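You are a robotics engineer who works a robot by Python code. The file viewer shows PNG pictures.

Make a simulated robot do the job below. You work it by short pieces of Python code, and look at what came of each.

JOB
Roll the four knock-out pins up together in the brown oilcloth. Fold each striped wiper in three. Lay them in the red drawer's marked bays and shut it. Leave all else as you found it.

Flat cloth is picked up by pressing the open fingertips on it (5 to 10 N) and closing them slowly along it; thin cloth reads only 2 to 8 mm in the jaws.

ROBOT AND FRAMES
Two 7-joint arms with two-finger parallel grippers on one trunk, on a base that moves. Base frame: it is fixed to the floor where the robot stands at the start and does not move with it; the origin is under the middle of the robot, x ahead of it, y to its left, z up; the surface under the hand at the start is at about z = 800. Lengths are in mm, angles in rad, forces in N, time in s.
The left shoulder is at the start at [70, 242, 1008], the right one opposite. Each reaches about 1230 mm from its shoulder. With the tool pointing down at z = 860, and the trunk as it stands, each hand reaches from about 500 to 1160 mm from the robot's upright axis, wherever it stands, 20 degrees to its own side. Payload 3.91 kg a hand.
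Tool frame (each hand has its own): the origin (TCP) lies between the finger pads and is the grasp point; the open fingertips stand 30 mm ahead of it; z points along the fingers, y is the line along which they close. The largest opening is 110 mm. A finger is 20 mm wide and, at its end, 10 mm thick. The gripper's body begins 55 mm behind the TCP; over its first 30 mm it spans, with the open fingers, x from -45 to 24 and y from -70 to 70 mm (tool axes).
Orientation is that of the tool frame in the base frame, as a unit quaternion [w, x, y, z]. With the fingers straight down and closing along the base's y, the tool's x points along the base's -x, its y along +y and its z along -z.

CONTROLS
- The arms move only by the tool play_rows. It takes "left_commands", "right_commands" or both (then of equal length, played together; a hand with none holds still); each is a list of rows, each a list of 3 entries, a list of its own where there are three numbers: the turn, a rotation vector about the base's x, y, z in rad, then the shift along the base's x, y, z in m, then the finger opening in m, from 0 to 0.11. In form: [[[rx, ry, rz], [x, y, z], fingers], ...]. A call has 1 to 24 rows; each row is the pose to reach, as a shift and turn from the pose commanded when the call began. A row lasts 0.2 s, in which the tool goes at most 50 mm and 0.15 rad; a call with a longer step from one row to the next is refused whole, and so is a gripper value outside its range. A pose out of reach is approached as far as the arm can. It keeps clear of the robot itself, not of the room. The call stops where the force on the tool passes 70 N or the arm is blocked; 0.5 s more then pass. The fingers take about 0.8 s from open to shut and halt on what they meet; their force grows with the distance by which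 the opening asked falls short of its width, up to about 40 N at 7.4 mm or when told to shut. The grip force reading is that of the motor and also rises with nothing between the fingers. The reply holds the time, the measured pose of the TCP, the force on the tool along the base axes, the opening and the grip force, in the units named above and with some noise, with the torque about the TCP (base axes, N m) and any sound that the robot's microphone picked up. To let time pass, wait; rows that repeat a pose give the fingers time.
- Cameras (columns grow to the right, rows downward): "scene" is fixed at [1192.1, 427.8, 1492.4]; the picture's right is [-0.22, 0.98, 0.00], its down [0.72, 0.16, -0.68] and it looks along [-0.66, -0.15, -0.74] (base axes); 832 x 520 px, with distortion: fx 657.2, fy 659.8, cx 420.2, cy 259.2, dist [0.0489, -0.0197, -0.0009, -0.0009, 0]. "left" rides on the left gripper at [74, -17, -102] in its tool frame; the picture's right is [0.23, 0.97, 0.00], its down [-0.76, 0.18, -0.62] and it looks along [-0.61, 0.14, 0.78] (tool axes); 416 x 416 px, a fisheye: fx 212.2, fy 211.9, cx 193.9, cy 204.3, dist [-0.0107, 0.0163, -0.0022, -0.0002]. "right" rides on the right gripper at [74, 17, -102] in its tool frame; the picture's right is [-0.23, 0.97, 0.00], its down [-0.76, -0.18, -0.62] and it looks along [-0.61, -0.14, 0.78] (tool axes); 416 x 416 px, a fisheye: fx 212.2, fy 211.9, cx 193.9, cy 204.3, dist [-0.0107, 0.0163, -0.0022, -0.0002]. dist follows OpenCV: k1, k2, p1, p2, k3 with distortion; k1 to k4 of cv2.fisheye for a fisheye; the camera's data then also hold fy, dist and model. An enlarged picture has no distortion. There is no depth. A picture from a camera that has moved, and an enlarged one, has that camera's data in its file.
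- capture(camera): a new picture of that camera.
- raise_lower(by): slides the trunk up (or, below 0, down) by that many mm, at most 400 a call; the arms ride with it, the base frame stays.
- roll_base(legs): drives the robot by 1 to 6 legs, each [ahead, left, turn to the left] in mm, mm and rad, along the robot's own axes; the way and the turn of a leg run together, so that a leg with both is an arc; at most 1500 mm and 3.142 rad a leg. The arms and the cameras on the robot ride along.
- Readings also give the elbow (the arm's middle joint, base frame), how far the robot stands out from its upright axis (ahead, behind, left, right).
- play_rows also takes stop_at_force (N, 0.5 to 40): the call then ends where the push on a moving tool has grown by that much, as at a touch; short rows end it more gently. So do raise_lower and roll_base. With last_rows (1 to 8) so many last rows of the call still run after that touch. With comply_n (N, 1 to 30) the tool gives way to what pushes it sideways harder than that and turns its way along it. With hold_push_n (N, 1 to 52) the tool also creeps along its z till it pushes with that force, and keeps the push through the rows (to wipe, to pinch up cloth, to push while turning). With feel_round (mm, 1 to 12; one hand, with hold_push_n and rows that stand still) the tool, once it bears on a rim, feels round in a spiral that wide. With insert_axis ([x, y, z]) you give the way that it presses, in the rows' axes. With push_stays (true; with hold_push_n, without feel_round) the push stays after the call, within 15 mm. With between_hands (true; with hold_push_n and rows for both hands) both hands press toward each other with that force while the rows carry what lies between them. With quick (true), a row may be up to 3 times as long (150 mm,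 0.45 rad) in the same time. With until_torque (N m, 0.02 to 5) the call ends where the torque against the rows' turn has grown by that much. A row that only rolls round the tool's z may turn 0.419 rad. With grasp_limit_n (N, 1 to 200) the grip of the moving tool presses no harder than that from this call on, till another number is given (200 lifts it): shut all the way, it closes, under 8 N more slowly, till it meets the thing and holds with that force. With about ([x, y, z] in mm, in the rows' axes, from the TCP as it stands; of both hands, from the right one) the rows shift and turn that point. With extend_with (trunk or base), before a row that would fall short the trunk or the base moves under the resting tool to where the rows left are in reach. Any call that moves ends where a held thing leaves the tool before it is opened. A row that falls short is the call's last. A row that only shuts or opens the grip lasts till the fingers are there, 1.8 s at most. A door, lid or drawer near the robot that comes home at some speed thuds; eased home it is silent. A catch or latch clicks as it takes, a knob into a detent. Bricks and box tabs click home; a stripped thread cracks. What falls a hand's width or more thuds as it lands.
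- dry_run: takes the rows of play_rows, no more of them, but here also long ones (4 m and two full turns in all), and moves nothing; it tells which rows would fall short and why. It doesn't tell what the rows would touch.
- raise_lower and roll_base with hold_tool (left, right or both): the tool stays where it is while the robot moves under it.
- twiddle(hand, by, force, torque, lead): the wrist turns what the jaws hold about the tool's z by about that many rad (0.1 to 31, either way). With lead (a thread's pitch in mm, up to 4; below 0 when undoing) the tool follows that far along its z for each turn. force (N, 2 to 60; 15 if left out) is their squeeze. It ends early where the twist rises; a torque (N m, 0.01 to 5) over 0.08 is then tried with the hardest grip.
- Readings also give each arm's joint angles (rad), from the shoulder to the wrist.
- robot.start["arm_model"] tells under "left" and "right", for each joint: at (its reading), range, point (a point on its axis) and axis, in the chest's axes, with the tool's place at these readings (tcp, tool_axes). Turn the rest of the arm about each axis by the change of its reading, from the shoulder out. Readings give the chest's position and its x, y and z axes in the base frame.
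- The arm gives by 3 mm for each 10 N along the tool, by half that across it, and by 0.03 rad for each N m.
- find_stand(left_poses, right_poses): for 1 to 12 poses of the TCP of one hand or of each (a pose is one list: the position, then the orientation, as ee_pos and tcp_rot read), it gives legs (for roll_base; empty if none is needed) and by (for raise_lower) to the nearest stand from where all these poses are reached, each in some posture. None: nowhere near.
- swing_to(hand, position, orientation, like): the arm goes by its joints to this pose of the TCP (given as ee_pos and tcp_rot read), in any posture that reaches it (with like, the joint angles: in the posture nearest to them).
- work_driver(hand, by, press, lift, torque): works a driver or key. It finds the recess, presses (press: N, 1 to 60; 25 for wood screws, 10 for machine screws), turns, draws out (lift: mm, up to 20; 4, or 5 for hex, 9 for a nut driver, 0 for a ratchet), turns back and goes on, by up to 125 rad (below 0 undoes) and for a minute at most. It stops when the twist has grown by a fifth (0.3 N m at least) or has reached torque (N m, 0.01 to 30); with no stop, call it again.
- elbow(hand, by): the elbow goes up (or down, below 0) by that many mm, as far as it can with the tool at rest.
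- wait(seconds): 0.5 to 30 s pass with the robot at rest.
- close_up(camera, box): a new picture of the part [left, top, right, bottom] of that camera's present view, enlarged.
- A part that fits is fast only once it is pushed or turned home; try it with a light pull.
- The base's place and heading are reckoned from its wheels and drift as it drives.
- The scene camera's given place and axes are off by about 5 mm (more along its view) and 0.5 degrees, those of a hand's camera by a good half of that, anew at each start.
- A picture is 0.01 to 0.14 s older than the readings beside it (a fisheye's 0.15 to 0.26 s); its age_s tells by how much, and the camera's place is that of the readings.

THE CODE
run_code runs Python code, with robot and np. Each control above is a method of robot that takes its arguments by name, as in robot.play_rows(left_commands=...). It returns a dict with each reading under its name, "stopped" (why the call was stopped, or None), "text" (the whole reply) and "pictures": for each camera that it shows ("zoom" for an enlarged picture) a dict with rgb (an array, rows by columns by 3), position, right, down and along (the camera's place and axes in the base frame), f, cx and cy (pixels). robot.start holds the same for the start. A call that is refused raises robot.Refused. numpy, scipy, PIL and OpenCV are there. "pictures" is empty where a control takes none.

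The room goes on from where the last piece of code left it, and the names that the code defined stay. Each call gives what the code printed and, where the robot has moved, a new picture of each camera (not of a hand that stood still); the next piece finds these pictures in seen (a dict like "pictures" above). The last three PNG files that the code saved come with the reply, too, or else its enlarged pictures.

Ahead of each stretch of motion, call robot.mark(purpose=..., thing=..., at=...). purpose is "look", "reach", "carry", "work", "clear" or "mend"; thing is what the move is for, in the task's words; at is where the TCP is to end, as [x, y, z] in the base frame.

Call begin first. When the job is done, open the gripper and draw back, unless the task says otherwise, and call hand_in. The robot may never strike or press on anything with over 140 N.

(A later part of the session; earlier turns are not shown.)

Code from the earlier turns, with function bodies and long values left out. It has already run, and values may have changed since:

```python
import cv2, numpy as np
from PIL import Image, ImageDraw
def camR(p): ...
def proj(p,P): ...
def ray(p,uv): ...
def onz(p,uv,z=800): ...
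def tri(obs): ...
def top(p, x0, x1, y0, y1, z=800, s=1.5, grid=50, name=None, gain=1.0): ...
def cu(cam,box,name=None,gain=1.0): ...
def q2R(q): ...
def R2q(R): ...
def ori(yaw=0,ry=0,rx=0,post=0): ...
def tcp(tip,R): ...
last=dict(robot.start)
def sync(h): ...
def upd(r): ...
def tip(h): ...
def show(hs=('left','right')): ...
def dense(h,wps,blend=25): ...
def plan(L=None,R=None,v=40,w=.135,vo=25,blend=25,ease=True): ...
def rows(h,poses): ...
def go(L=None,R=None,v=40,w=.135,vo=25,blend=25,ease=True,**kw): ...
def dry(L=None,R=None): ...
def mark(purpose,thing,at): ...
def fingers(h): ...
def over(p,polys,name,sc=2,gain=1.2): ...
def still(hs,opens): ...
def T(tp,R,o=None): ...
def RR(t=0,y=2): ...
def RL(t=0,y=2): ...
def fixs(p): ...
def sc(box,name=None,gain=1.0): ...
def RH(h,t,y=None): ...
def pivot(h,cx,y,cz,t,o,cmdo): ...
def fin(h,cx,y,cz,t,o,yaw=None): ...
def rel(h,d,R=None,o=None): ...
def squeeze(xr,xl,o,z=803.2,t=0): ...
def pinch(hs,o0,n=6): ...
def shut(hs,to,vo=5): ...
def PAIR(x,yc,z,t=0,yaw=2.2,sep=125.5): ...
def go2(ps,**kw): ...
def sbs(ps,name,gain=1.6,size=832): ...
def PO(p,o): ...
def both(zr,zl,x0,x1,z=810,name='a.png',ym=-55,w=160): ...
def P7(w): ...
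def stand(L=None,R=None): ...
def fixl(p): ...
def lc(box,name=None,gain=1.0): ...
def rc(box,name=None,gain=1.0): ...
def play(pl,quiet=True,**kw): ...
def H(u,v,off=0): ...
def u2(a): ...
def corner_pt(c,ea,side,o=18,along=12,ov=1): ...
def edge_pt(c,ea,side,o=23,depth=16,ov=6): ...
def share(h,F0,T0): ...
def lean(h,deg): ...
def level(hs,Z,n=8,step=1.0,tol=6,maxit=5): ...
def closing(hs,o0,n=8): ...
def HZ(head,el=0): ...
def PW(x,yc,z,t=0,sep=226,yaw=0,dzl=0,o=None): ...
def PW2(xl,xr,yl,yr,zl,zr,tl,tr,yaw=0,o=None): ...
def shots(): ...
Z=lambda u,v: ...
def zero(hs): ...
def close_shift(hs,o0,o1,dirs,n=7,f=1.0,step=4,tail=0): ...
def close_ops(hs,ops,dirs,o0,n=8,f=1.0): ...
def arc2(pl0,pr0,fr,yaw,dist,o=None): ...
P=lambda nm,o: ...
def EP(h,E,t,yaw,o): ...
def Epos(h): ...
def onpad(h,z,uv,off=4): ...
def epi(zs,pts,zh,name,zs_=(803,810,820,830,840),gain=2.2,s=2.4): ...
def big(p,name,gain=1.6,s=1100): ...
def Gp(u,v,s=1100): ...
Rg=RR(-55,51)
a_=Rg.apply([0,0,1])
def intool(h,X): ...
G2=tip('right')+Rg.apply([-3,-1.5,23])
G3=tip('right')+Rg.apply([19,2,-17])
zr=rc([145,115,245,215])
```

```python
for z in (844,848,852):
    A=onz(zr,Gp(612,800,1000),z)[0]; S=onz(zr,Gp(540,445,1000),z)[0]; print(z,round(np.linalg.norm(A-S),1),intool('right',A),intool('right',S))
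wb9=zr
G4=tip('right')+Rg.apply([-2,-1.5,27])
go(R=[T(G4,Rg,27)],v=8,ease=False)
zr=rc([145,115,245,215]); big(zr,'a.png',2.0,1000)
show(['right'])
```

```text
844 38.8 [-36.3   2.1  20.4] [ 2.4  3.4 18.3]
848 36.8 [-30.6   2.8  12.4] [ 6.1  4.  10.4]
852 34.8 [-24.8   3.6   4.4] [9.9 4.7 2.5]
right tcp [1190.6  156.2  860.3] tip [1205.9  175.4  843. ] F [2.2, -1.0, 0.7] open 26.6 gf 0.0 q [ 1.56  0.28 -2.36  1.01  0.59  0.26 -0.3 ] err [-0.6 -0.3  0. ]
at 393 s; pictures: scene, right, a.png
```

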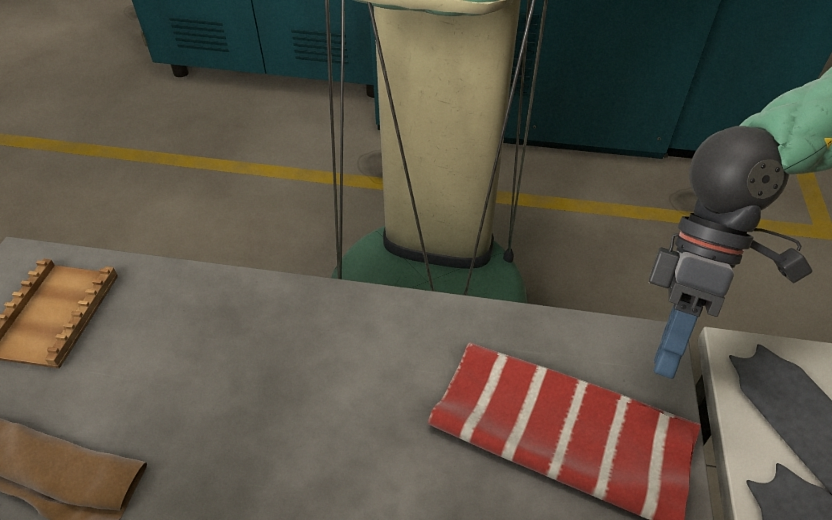

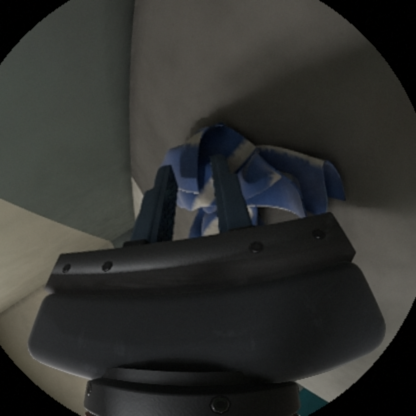

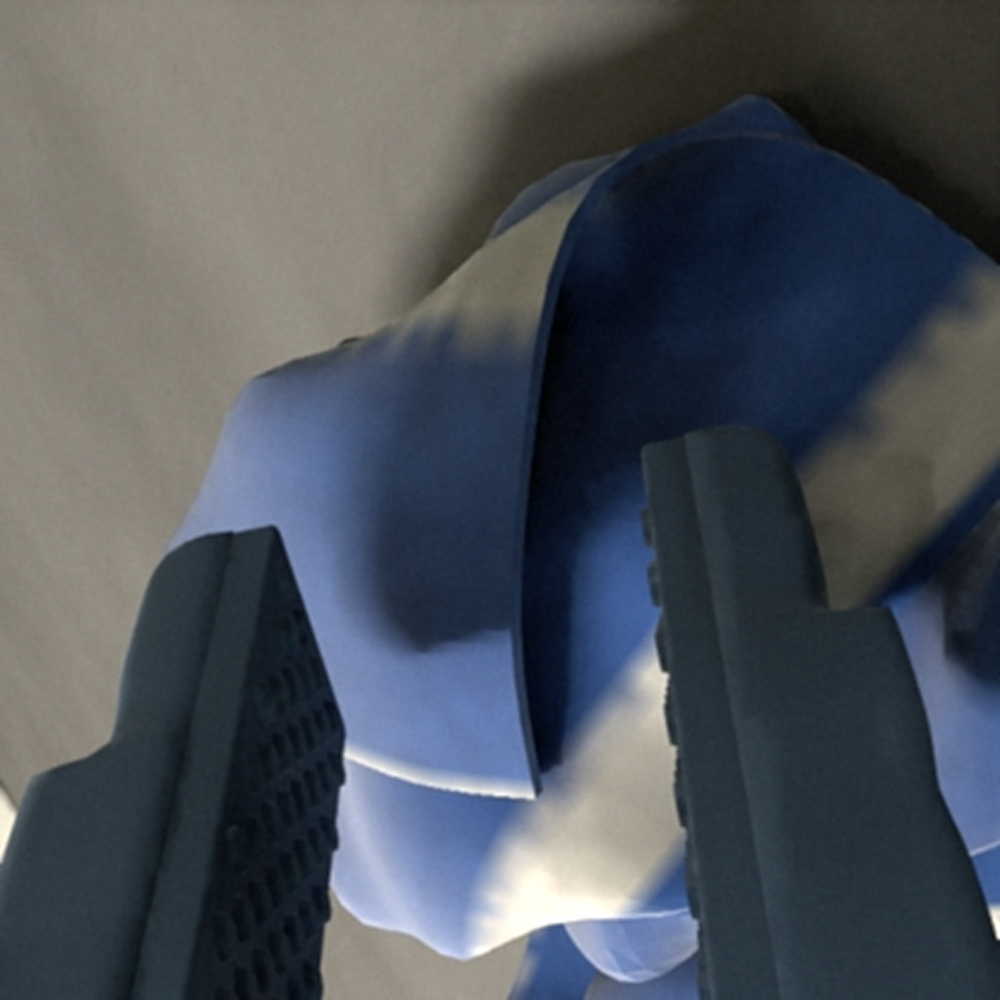

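```python
for z in (844,848,852,856):
    A=onz(zr,Gp(537,797,1000),z)[0]; S=onz(zr,Gp(538,365,1000),z)[0]; print(z,round(np.linalg.norm(A-S),1),intool('right',A),intool('right',S))
```

```text
844 46.3 [-21.2  -2.3   1.7] [ 22.1   7.  -11.7]
848 43.3 [-15.1  -1.1  -6.9] [ 25.4   7.6 -19.5]
852 40.3 [ -9.    0.  -15.6] [ 28.7   8.1 -27.3]
856 37.4 [ -2.9   1.2 -24.2] [ 32.    8.7 -35.1]
at 393 s; pictures: none, as the robot has not moved
```

```python
play(still(['right'],[16,8,0,0]))
show(['right'])
if last['right_opening']>0.5:
    mark('work','blue striped wiper',[1150,185,990])
    go(R=[T([1195,175,890],RR(-48,46),0),T([1150,185,960],RR(-32,32),0)],v=[20,30],blend=20)
show(['right'])
zr=rc([110,90,280,260]); big(zr,'a.png',1.8,900)
```

```text
right tcp [1190.8  156.5  860.3] tip [1206.4  175.6  843.2] F [2.2, -0.8, 0.5] open 0.0 gf 30.3 q [ 1.55  0.28 -2.35  1.01  0.59  0.25 -0.31] err [-0.4  0.   0. ]
right tcp [1190.8  156.5  860.3] tip [1206.4  175.6  843.2] F [2.2, -0.8, 0.5] open 0.0 gf 30.3 q [ 1.55  0.28 -2.35  1.01  0.59  0.25 -0.31] err [-0.4  0.   0. ]
at 395 s; pictures: scene, right, a.png
```

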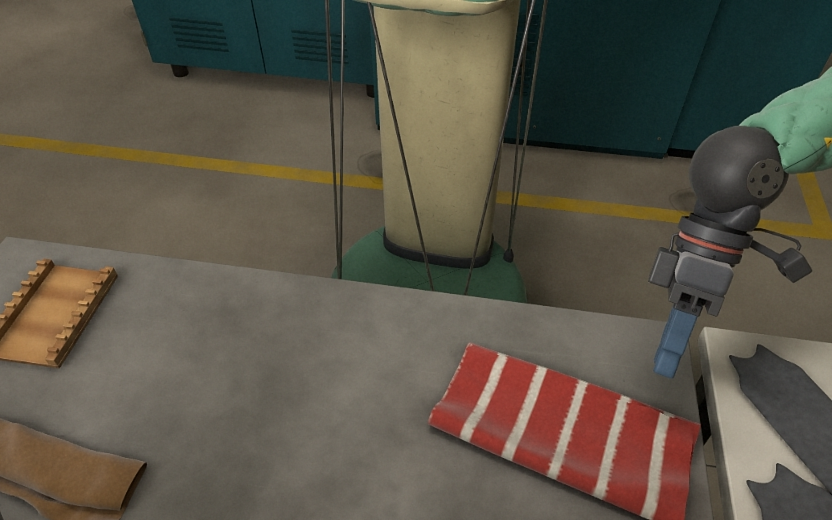

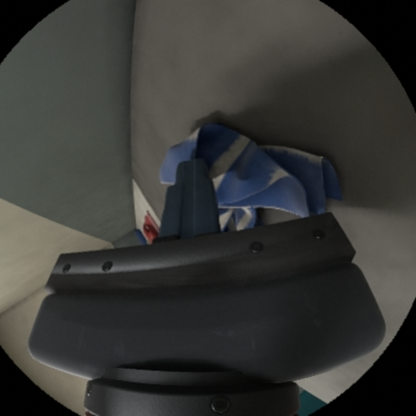

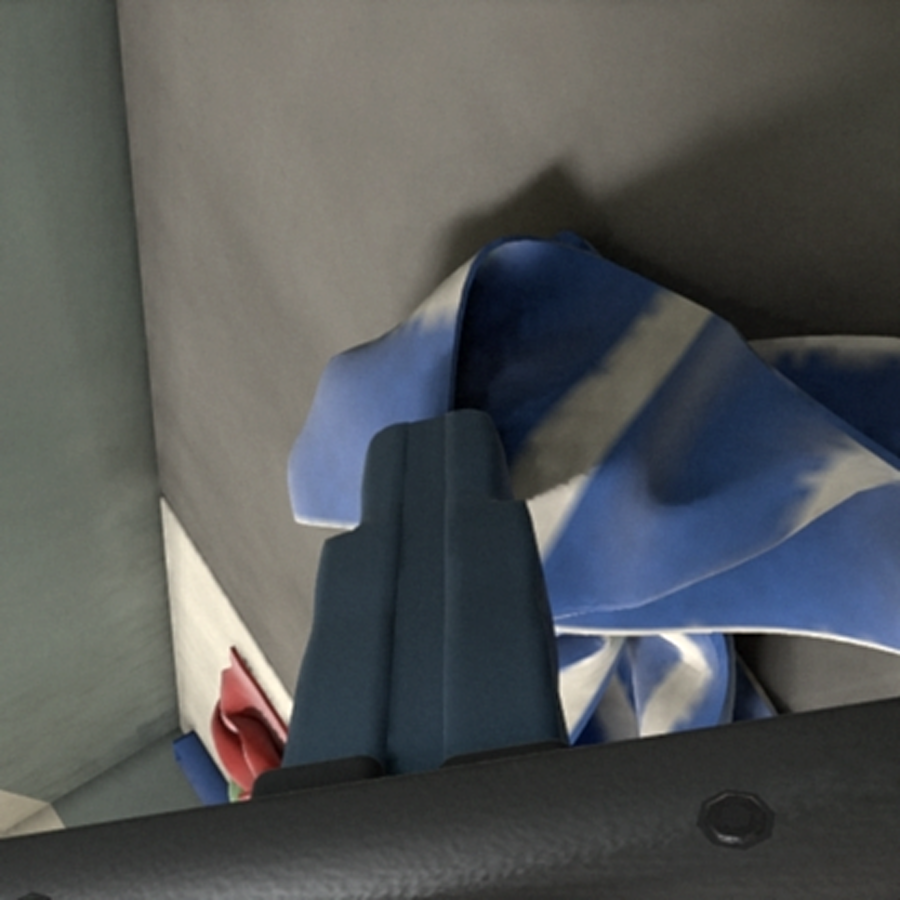

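```python
t0=tip('right')
mark('mend','blue striped wiper',tcp(t0+Rg.apply([-3,-9,16]),Rg))
go(R=[T(t0+Rg.apply([-1,-9,-3]),Rg,48)],vo=16,ease=False)
wb10=rc([135,105,255,225]); big(wb10,'b.png',2.0,900)
go(R=[T(t0+Rg.apply([-3,-9,17]),Rg,48)],v=8,ease=False)
zr=rc([135,105,255,225]); big(zr,'a.png',2.0,900)
show(['right'])
```

```text
right tcp [1199.8  173.1  858.6] tip [1215.3  192.1  841.3] F [1.8, -0.9, 1.1] open 48.1 gf 0.0 q [ 1.53  0.25 -2.33  0.96  0.5   0.26 -0.22] err [-0.8 -0.1  0.6]
at 398 s; pictures: scene, right, b.png, a.png
```

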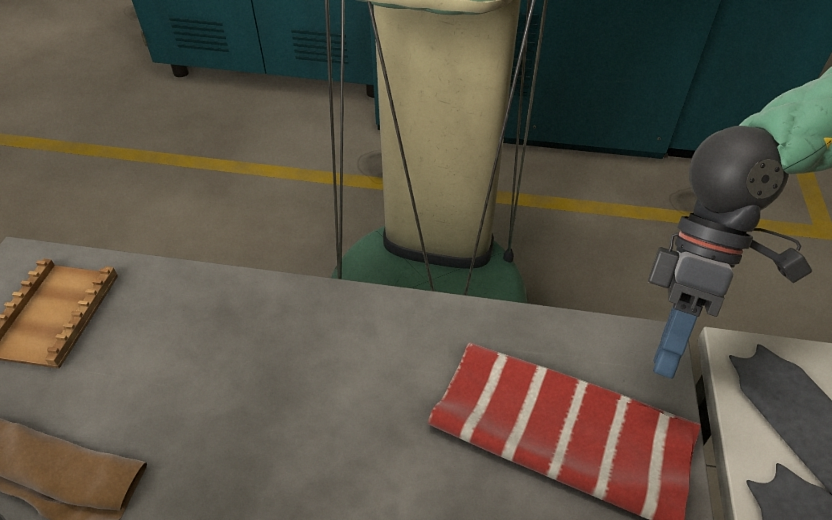

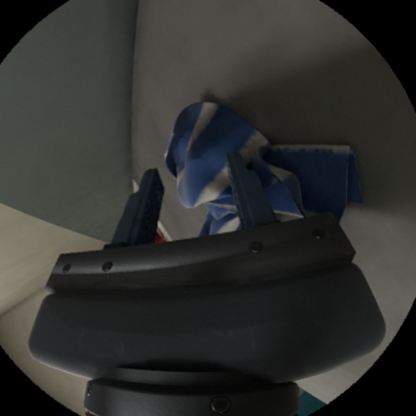

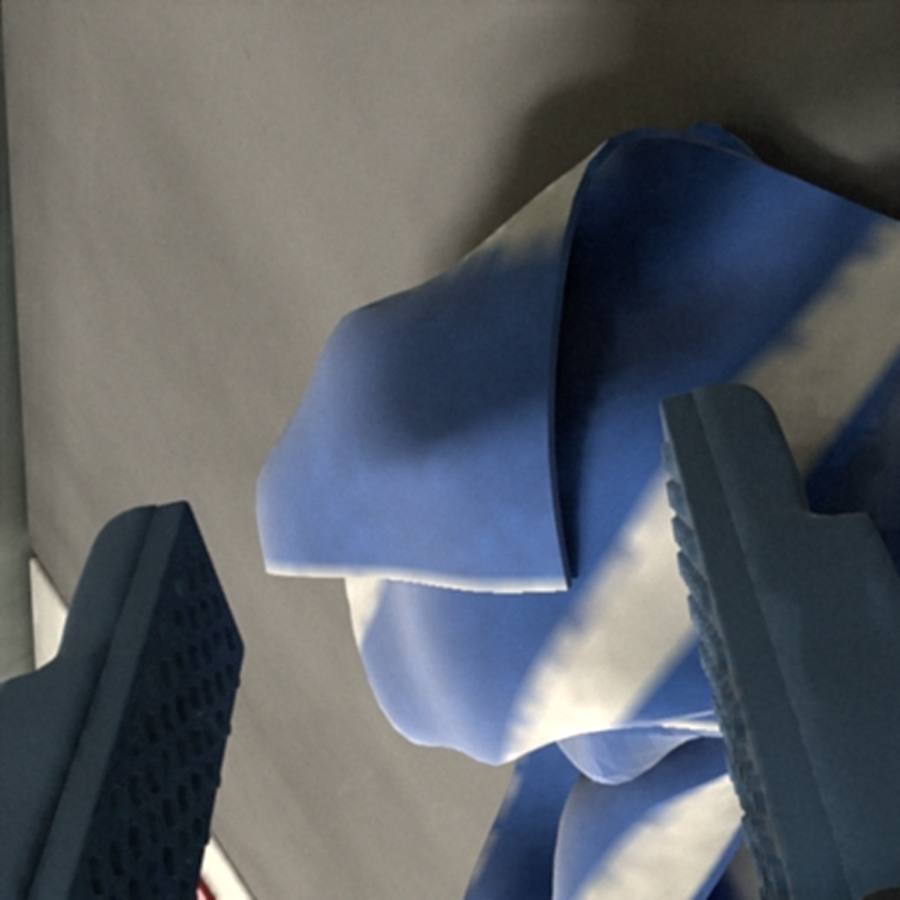

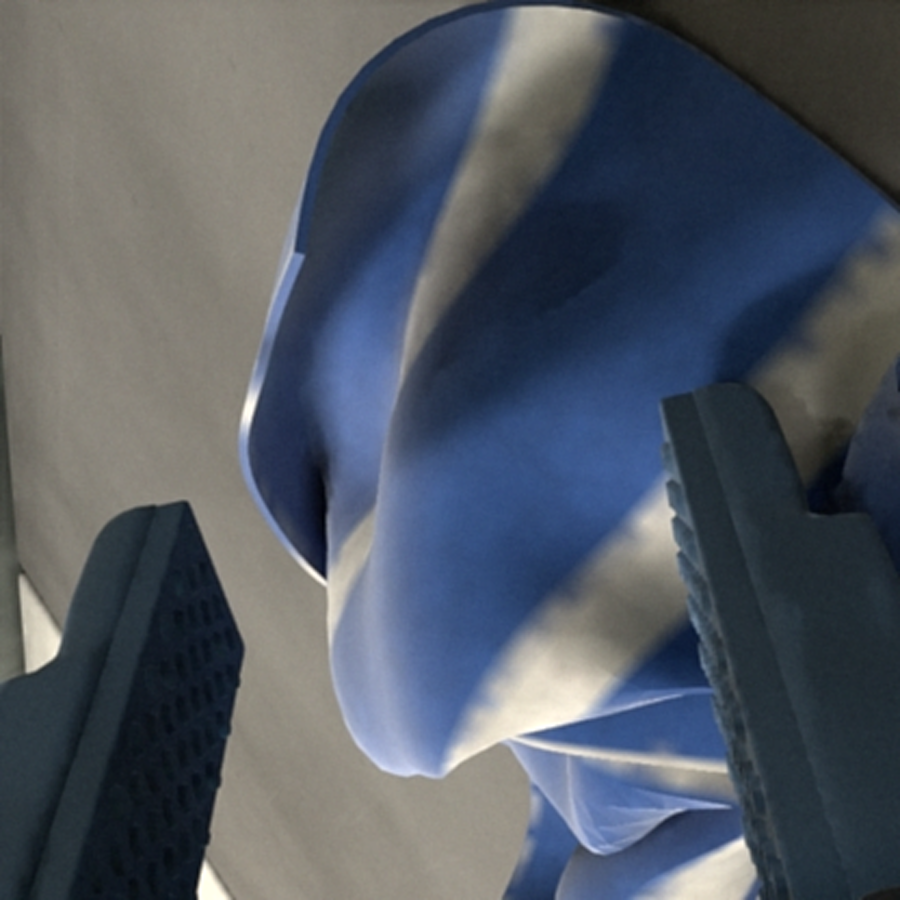

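```python
pl_=fixl(robot.capture(camera='left')['pictures']['left'])
q=proj(pl_,[[1220,170,850]])[0]; print(q)
zl=lc([q[0]-28,q[1]-28,q[0]+28,q[1]+28]); big(zl,'b.png',2.2,1000)
```

```text
[295.209 230.762]
at 398 s; pictures: b.png
```

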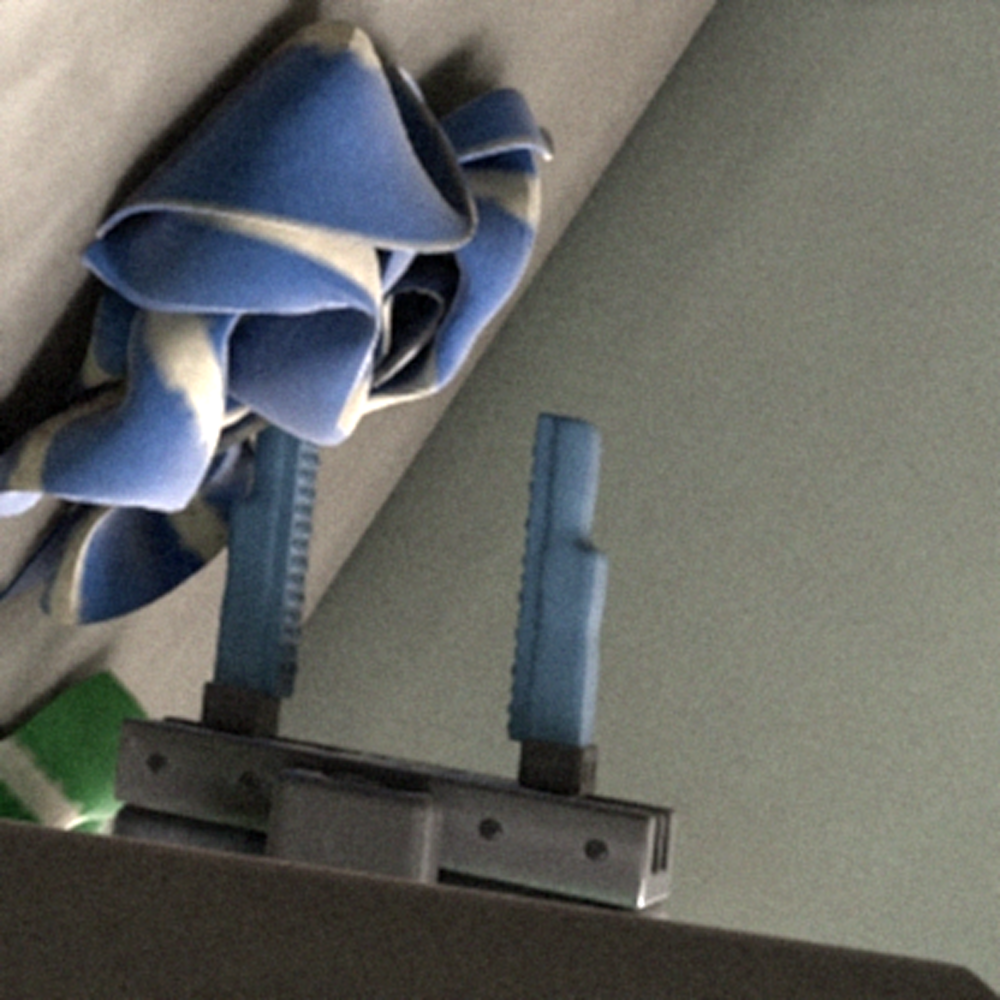

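```python
def epi2(p1,pts,p2,name,h,dz=(-20,0,20,40,60,80),gain=2.2,S=1000):
    s=S/416; im=cv2.resize(np.clip(p2['rgb']*gain,0,255).astype(np.uint8),(S,S),interpolation=cv2.INTER_CUBIC)
    R=q2R(last[h+'_tcp_rot']); a=R.apply([0,0,1]); t=tip(h); o=np.array(p1['position']); op=last[h+'_opening']/2
    for sy in(-1,1):
        Q=[t+R.apply([sx*10,sy*(op+k),0]) for sx,k in((-1,0),(1,0),(1,10),(-1,10))]
        cv2.polylines(im,[((proj(p2,Q)+.5)*s-.5).round().astype(np.int32)],True,(255,0,0),1)
    for j,uv in enumerate(pts):
        r=ray(p1,uv)[0]; Q=[o+r*((t+d*a-o)@a/(r@a)) for d in dz]; q=(proj(p2,Q)+.5)*s-.5
        cv2.polylines(im,[q.round().astype(np.int32)],False,(0,255,255),1)
        for qq in q: cv2.circle(im,tuple(int(x) for x in qq.round()),2,(255,255,0),-1)
        cv2.putText(im,str(j),tuple(int(x) for x in q[0].round()+[4,0]),0,.5,(0,255,0),1)
        print(j,[list(intool(h,X)) for X in Q[1:5]])
    Image.fromarray(im).save(name)
epi2(zr,[Gp(300,253,900),Gp(243,430,900),Gp(325,585,900),Gp(520,8,900)],zl,'b.png','right')
```

```text
0 [[np.float64(31.4), np.float64(-7.5), np.float64(0.0)], [np.float64(25.1), np.float64(-11.0), np.float64(20.0)], [np.float64(18.7), np.float64(-14.6), np.float64(40.0)], [np.float64(12.3), np.float64(-18.1), np.float64(60.0)]]
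1 [[np.float64(15.6), np.float64(-18.2), np.float64(0.0)], [np.float64(6.8), np.float64(-23.4), np.float64(20.0)], [np.float64(-2.0), np.float64(-28.5), np.float64(40.0)], [np.float64(-10.7), np.float64(-33.7), np.float64(60.0)]]
2 [[np.float64(-3.9), np.float64(-15.2), np.float64(0.0)], [np.float64(-15.6), np.float64(-19.9), np.float64(20.0)], [np.float64(-27.3), np.float64(-24.7), np.float64(40.0)], [np.float64(-39.1), np.float64(-29.4), np.float64(60.0)]]
3 [[np.float64(47.0), np.float64(16.5), np.float64(0.0)], [np.float64(43.0), np.float64(16.5), np.float64(20.0)], [np.float64(38.9), np.float64(16.6), np.float64(40.0)], [np.float64(34.9), np.float64(16.7), np.float64(60.0)]]
at 398 s; pictures: b.png
```

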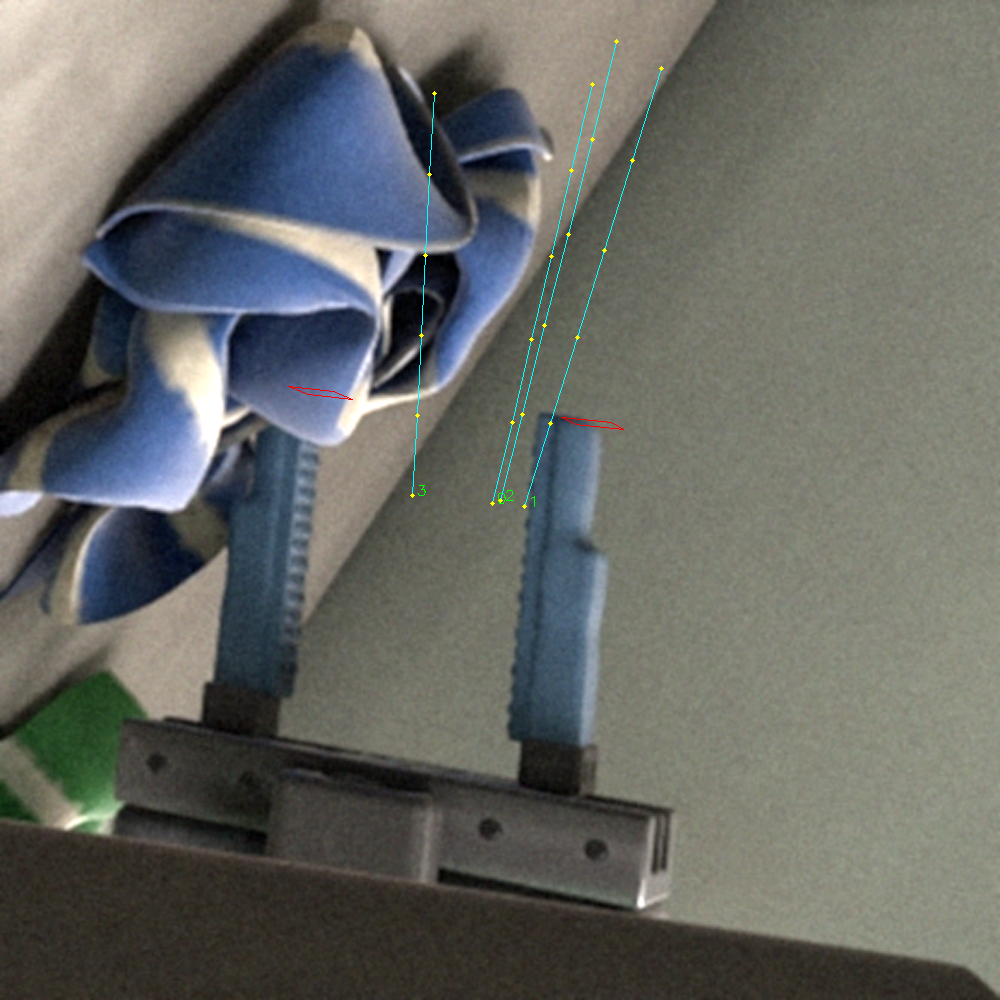

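```python
zr=rc([125,70,275,220]); big(zr,'a.png',2.0,1000)
zl=lc([q[0]-22,q[1]-32,q[0]+22,q[1]+12]); big(zl,'b.png',2.2,1000)
```

```text
at 398 s; pictures: a.png, b.png
```

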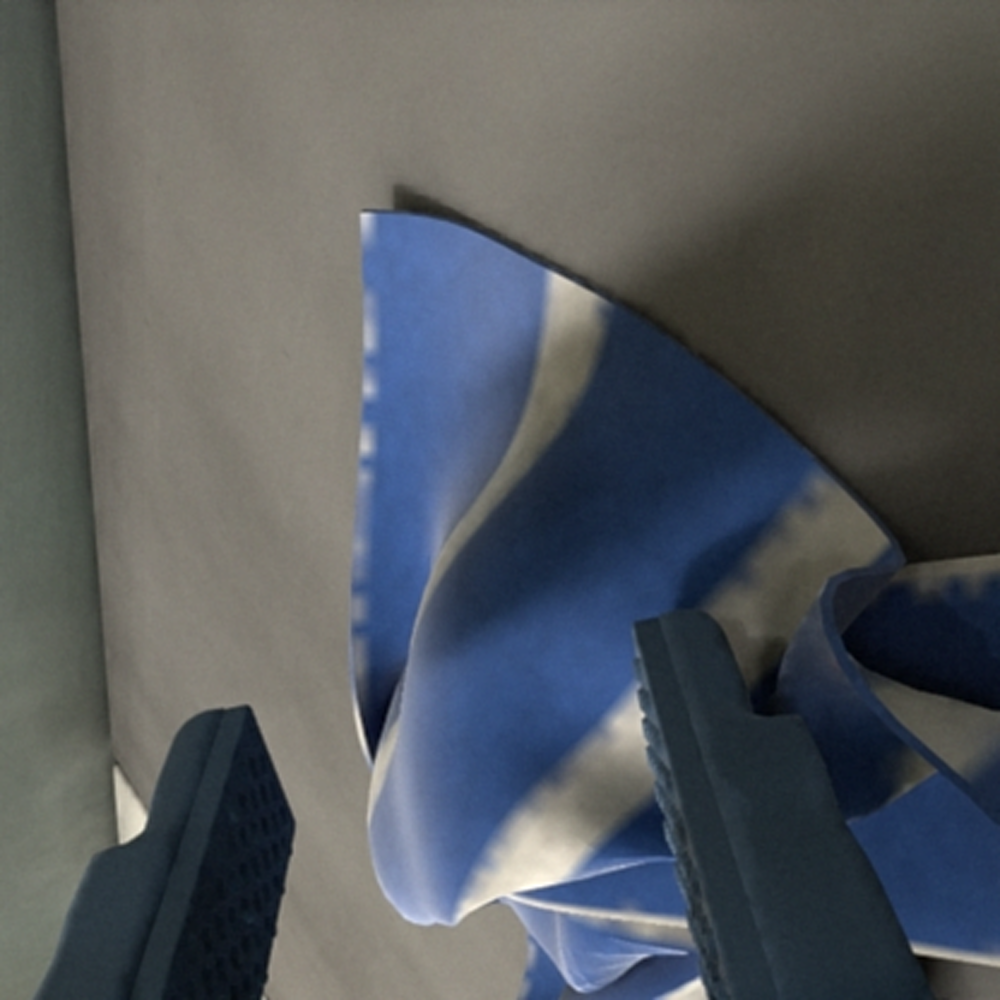

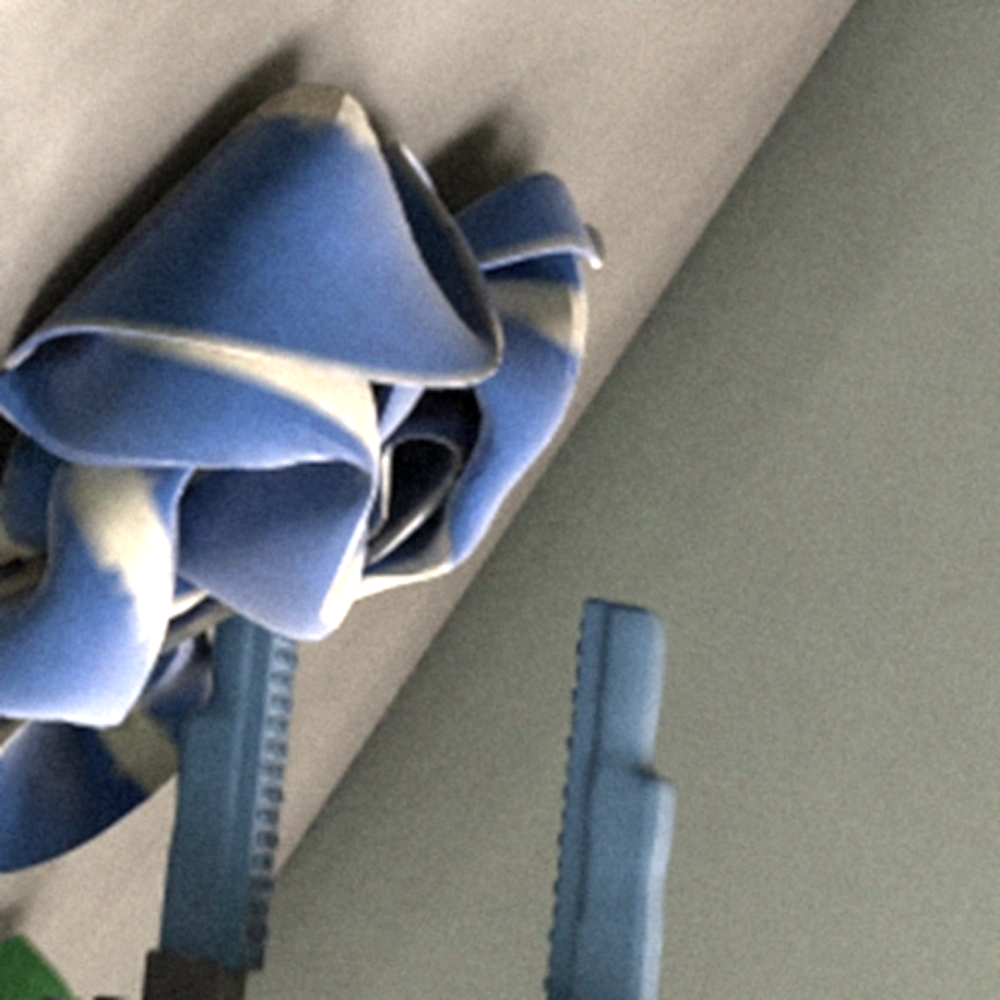

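```python
Rg=RR(-22,27); a_=Rg.apply([0,0,1])
w=[T(tip('right')+[-18,-18,45],RR(-48,46),46),T([1120,228,892],Rg,44)]
dry(R=w+[T([1140,238,815],Rg)])
mark('mend','blue striped wiper',w[-1][0])
go(R=w,v=[22,30],blend=20)
show(['right'])
zr=rc([110,60,290,240]); big(zr,'a.png',1.8,1000)
pl_=fixl(robot.capture(camera='left')['pictures']['left'])
q=proj(pl_,[[1140,230,850]])[0]
zl=lc([q[0]-34,q[1]-34,q[0]+34,q[1]+34]); big(zl,'b.png',2.2,1000)
```

```text
every row is in reach
right tcp [1109.4  223.4  920.2] tip [1119.4  228.5  892.4] F [0.4, -0.3, 0.1] open 45.1 gf 0.0 q [ 1.84  0.07 -2.56  1.24 -1.04  0.47  2.02] err [-0.6  0.5  0.4]
at 401 s; pictures: scene, right, a.png, b.png
```

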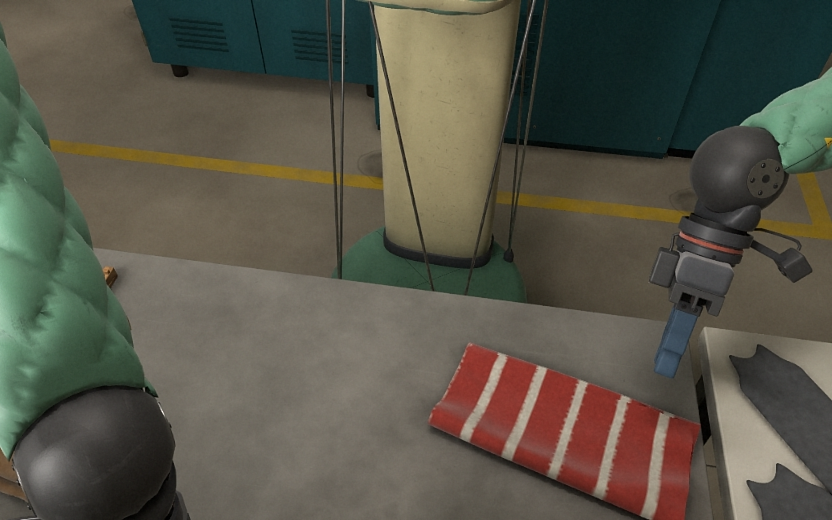

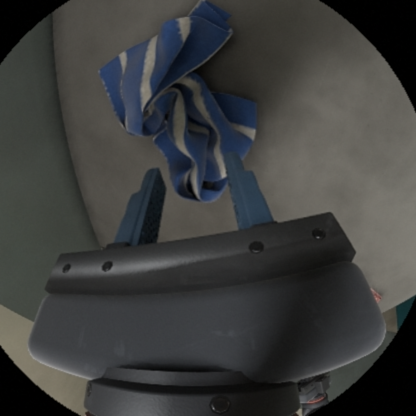

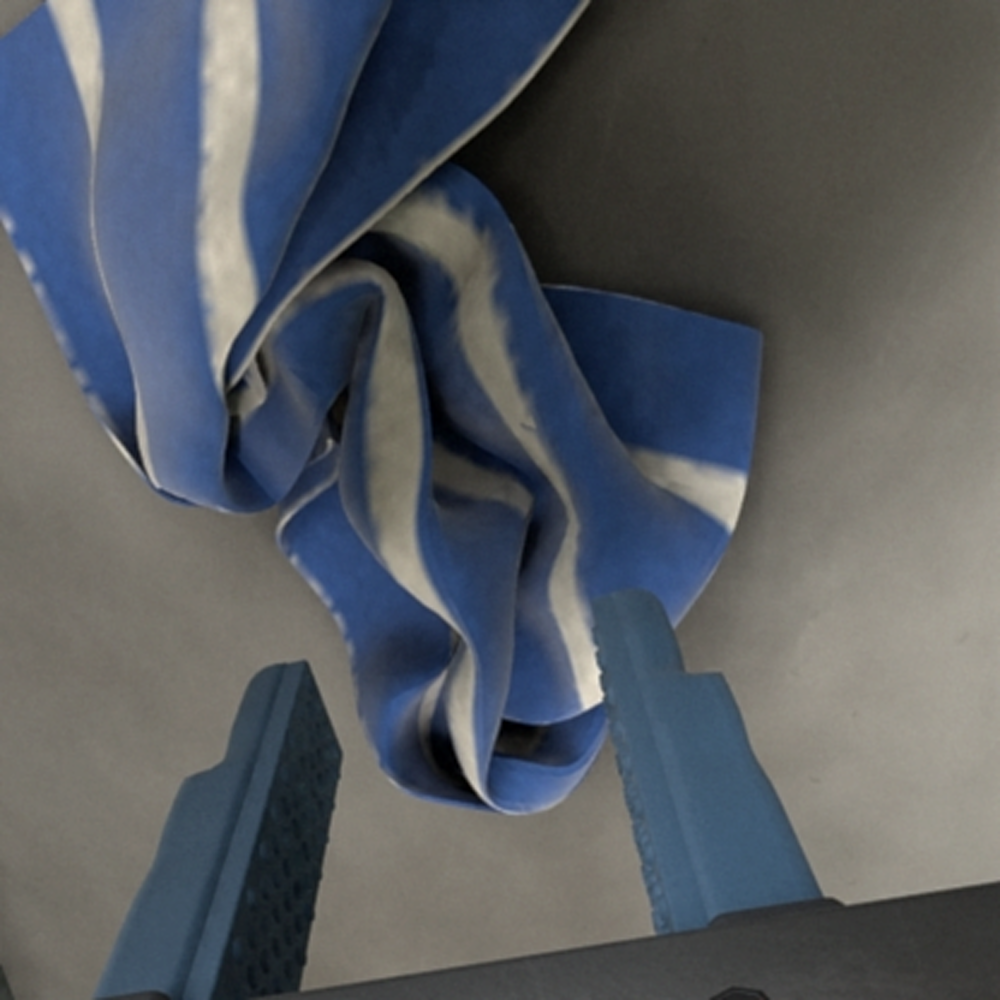

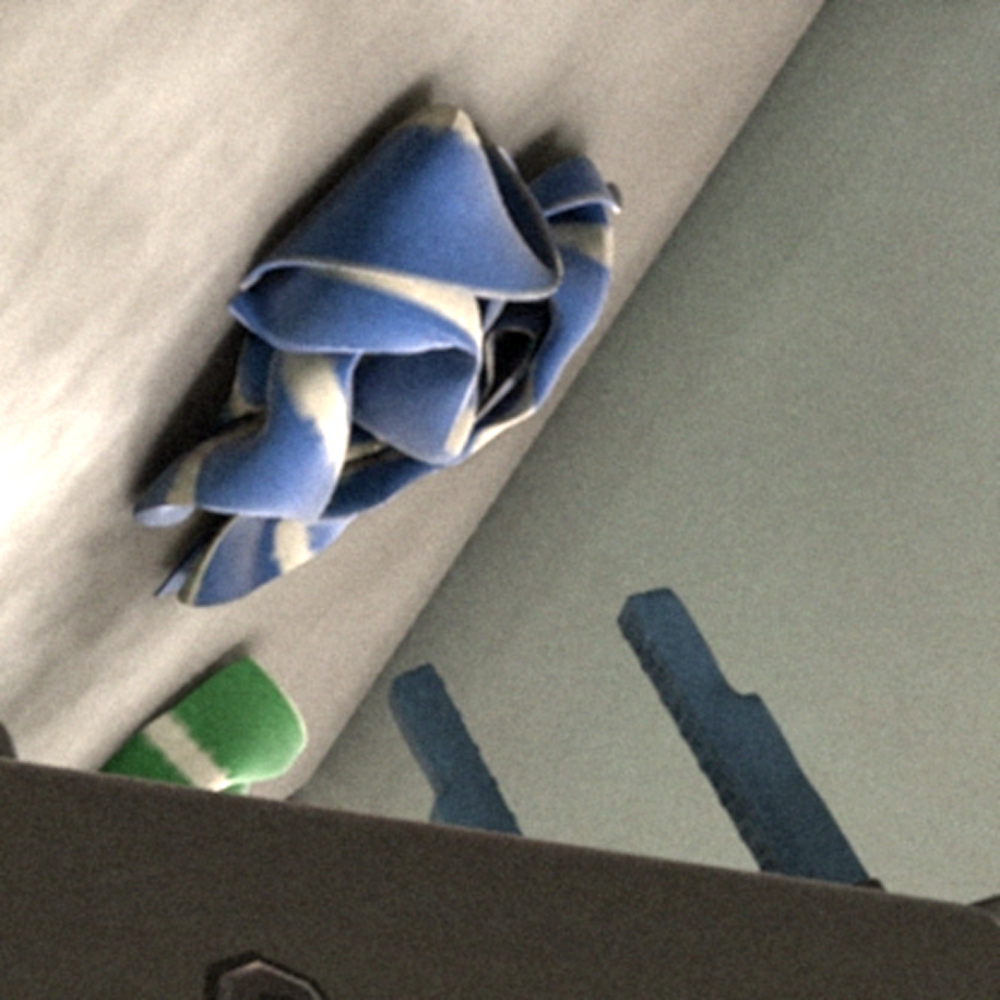

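```python
def offs(p,du,dv,S=1000):
    q=dict(p); k=416/S; q['cx']=p['cx']+du*k; q['cy']=p['cy']+dv*k; return q
epi2(zr,[Gp(762,333,1000)],zl,'c.png','right')
qq=proj(pl_,[[1095,195,815]])[0]
zl2=lc([qq[0]-16,qq[1]-16,qq[0]+16,qq[1]+16])
epi(zr,[Gp(762,333,1000),Gp(752,420,1000),Gp(745,478,1000),Gp(735,530,1000),Gp(660,303,1000),Gp(545,287,1000)],zl2,'b.png',zs_=(800,810,820,830,840))
```

```text
0 [[np.float64(40.6), np.float64(49.1), np.float64(-0.0)], [np.float64(35.7), np.float64(54.0), np.float64(20.0)], [np.float64(30.7), np.float64(58.9), np.float64(40.0)], [np.float64(25.8), np.float64(63.9), np.float64(60.0)]]
0 [1098.6  192.5  800. ] [1098.1  184.1  830. ]
1 [1093.2  208.7  800. ] [1093.4  197.9  830. ]
2 [1089.3  220.6  800. ] [1090.1  208.1  830. ]
3 [1086.3  232.5  800. ] [1087.5  218.4  830. ]
4 [1120.3  193.9  800. ] [1116.6  185.2  830. ]
5 [1144.7  198.6  800. ] [1137.5  189.3  830. ]
at 401 s; pictures: c.png, b.png
```

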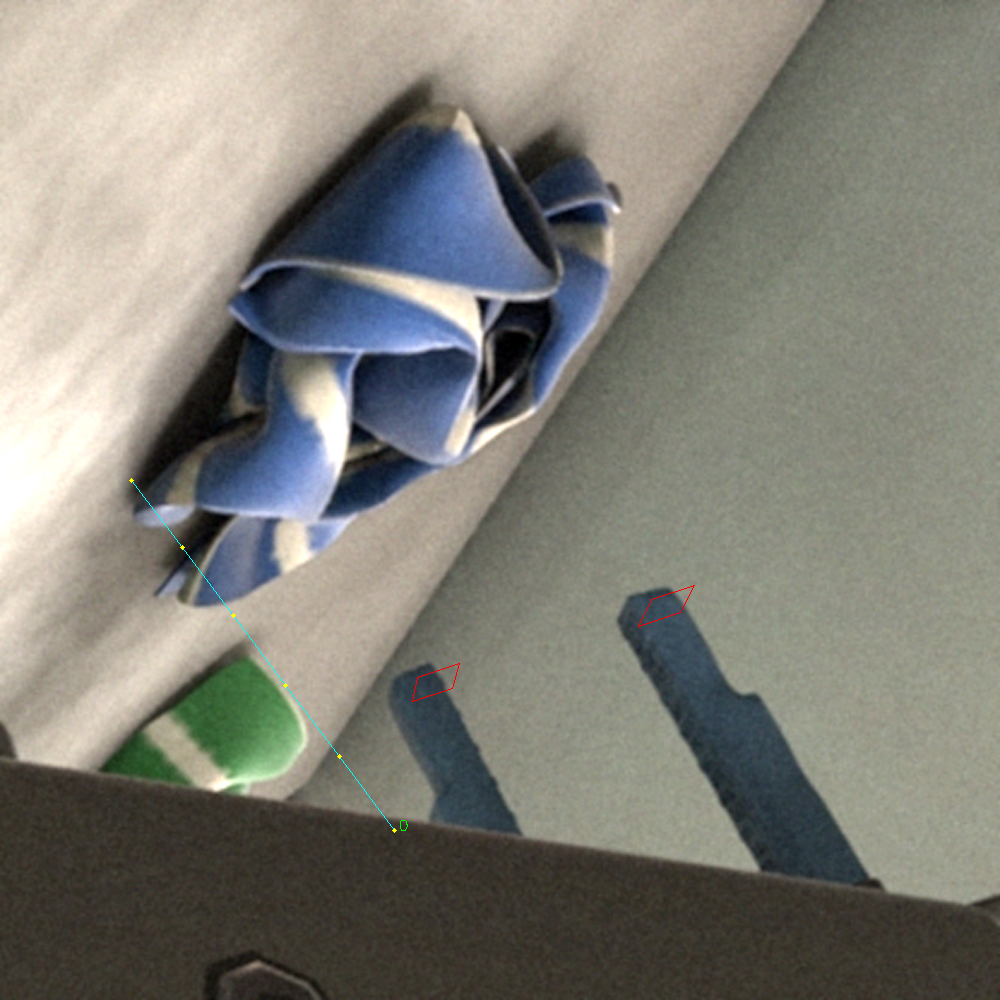

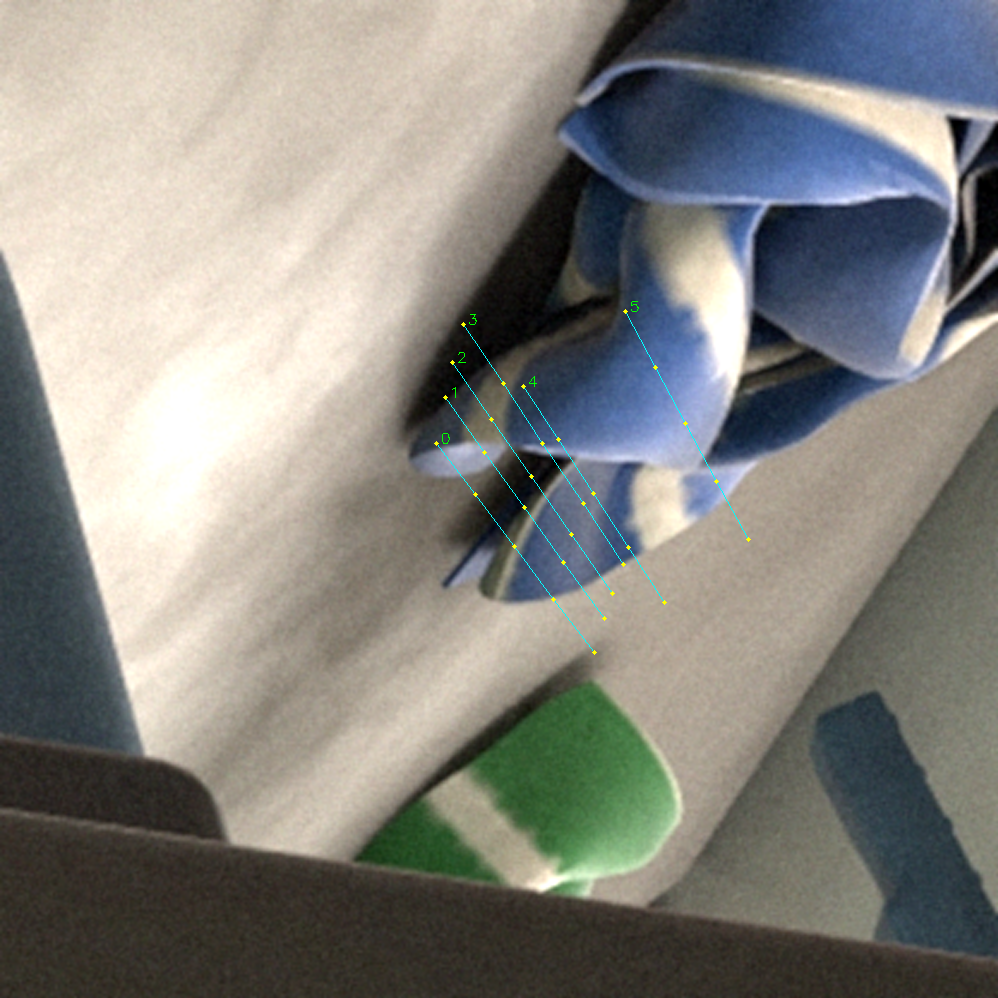

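```python
zl3=offs(zl,-20,-3)
epi(zr,[Gp(390,290,1000),Gp(425,400,1000),Gp(425,500,1000),Gp(450,610,1000),Gp(480,700,1000),Gp(510,420,1000)],zl3,'b.png',zs_=(810,820,830,840,850,860))
for z in(835,845,855): print(z,onz(zr,[Gp(400,420,1000),Gp(410,540,1000)],z).round(1))
```

```text
0 [1175.3  206.7  810. ] [1163.2  195.7  840. ]
1 [1163.2  226.3  810. ] [1152.9  212.4  840. ]
2 [1158.6  249.8  810. ] [1149.   232.3  840. ]
3 [1145.8  277.2  810. ] [1138.1  255.6  840. ]
4 [1131.   301.8  810. ] [1125.5  276.5  840. ]
5 [1142.6  223.4  810. ] [1135.4  209.9  840. ]
835 [[1159.2  220.5  835. ]
 [1152.3  245.9  835. ]]
845 [[1155.5  215.5  845. ]
 [1149.   239.4  845. ]]
855 [[1151.8  210.6  855. ]
 [1145.7  233.   855. ]]
at 401 s; pictures: b.png
```

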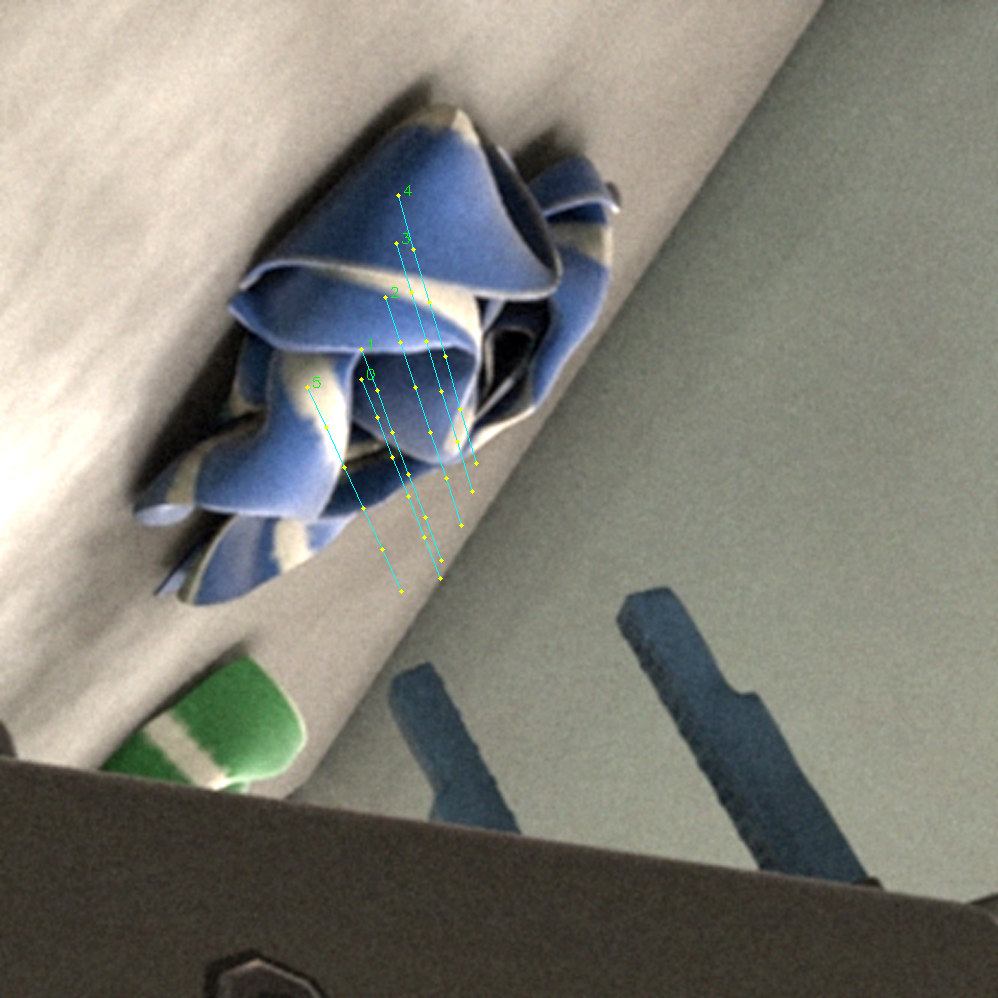

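```python
Rg=RR(-22,20); a_=Rg.apply([0,0,1]); G=np.array([1150,235,846.])+22*a_
dry(R=[T(G-35*a_,Rg),T(G,Rg),T([1100,230,940],RR(-25,20)),T([930,220,1080],RR(-25,20))])
mark('reach','blue striped wiper',tcp(G,Rg))
go(R=[T(G-35*a_,Rg,36),T(G,Rg,36)],v=[16,10],blend=10)
zr=rc([130,100,260,230]); big(zr,'b.png',1.8,700)
play(still(['right'],[27,18,9,1.5,1.5]))
show(['right'])
zr=rc([130,100,260,230]); big(zr,'a.png',1.8,700)
am=robot.start['arm_model']['right']; print(am)
```

```text
every row is in reach
right tcp [1147.   234.1  854.1] tip [1157.4  237.9  826.2] F [0.5, -0.3, 0.2] open 3.0 gf 8.4 q [ 1.61  0.1  -2.31  1.02 -1.36  0.65  2.17] err [-0.2  0.1  0.7]
{'at': [1.79245, 0.57212, -1.51442, 1.78966, -1.35525, 1.69646, -1.90485], 'range': [[-1.15192, 2.96706], [-0.40143, 2.56563], [-2.56563, 2.56563], [0.03491, 2.51327], [-2.86234, 2.86234], [-2.00713, 2.00713], [-3.00197, 3.00197]], 'point': [[61.4, -159.2, 0.7], [61.4, -245.8, 0.5], [194.3, -333.7, 31.3], [523.2, -507.8, 110.0], [608.7, -371.0, 139.9], [718.4, -53.1, 185.9], [719.3, -52.8, 130.9]], 'axis': [[0.0, -1.0, -0.0033], [0.2282, 0.0032, -0.9736], [0.8186, -0.542, 0.1901], [-0.2575, -0.0506, 0.9649], [0.3233, 0.9365, 0.1354], [-0.9446, 0.328, -0.0133], [0.0159, 0.0052, -0.9999]], 'slides': [False, False, False, False, False, False, False], 'tcp': [721.4, -52.1, -4.1], 'tool_axes': [[-0.9999, 0.0002, -0.0159], [0.0001, 1.0, 0.0052], [0.0159, 0.0052, -0.9999]]}
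at 410 s; pictures: scene, right, b.png, a.png
```

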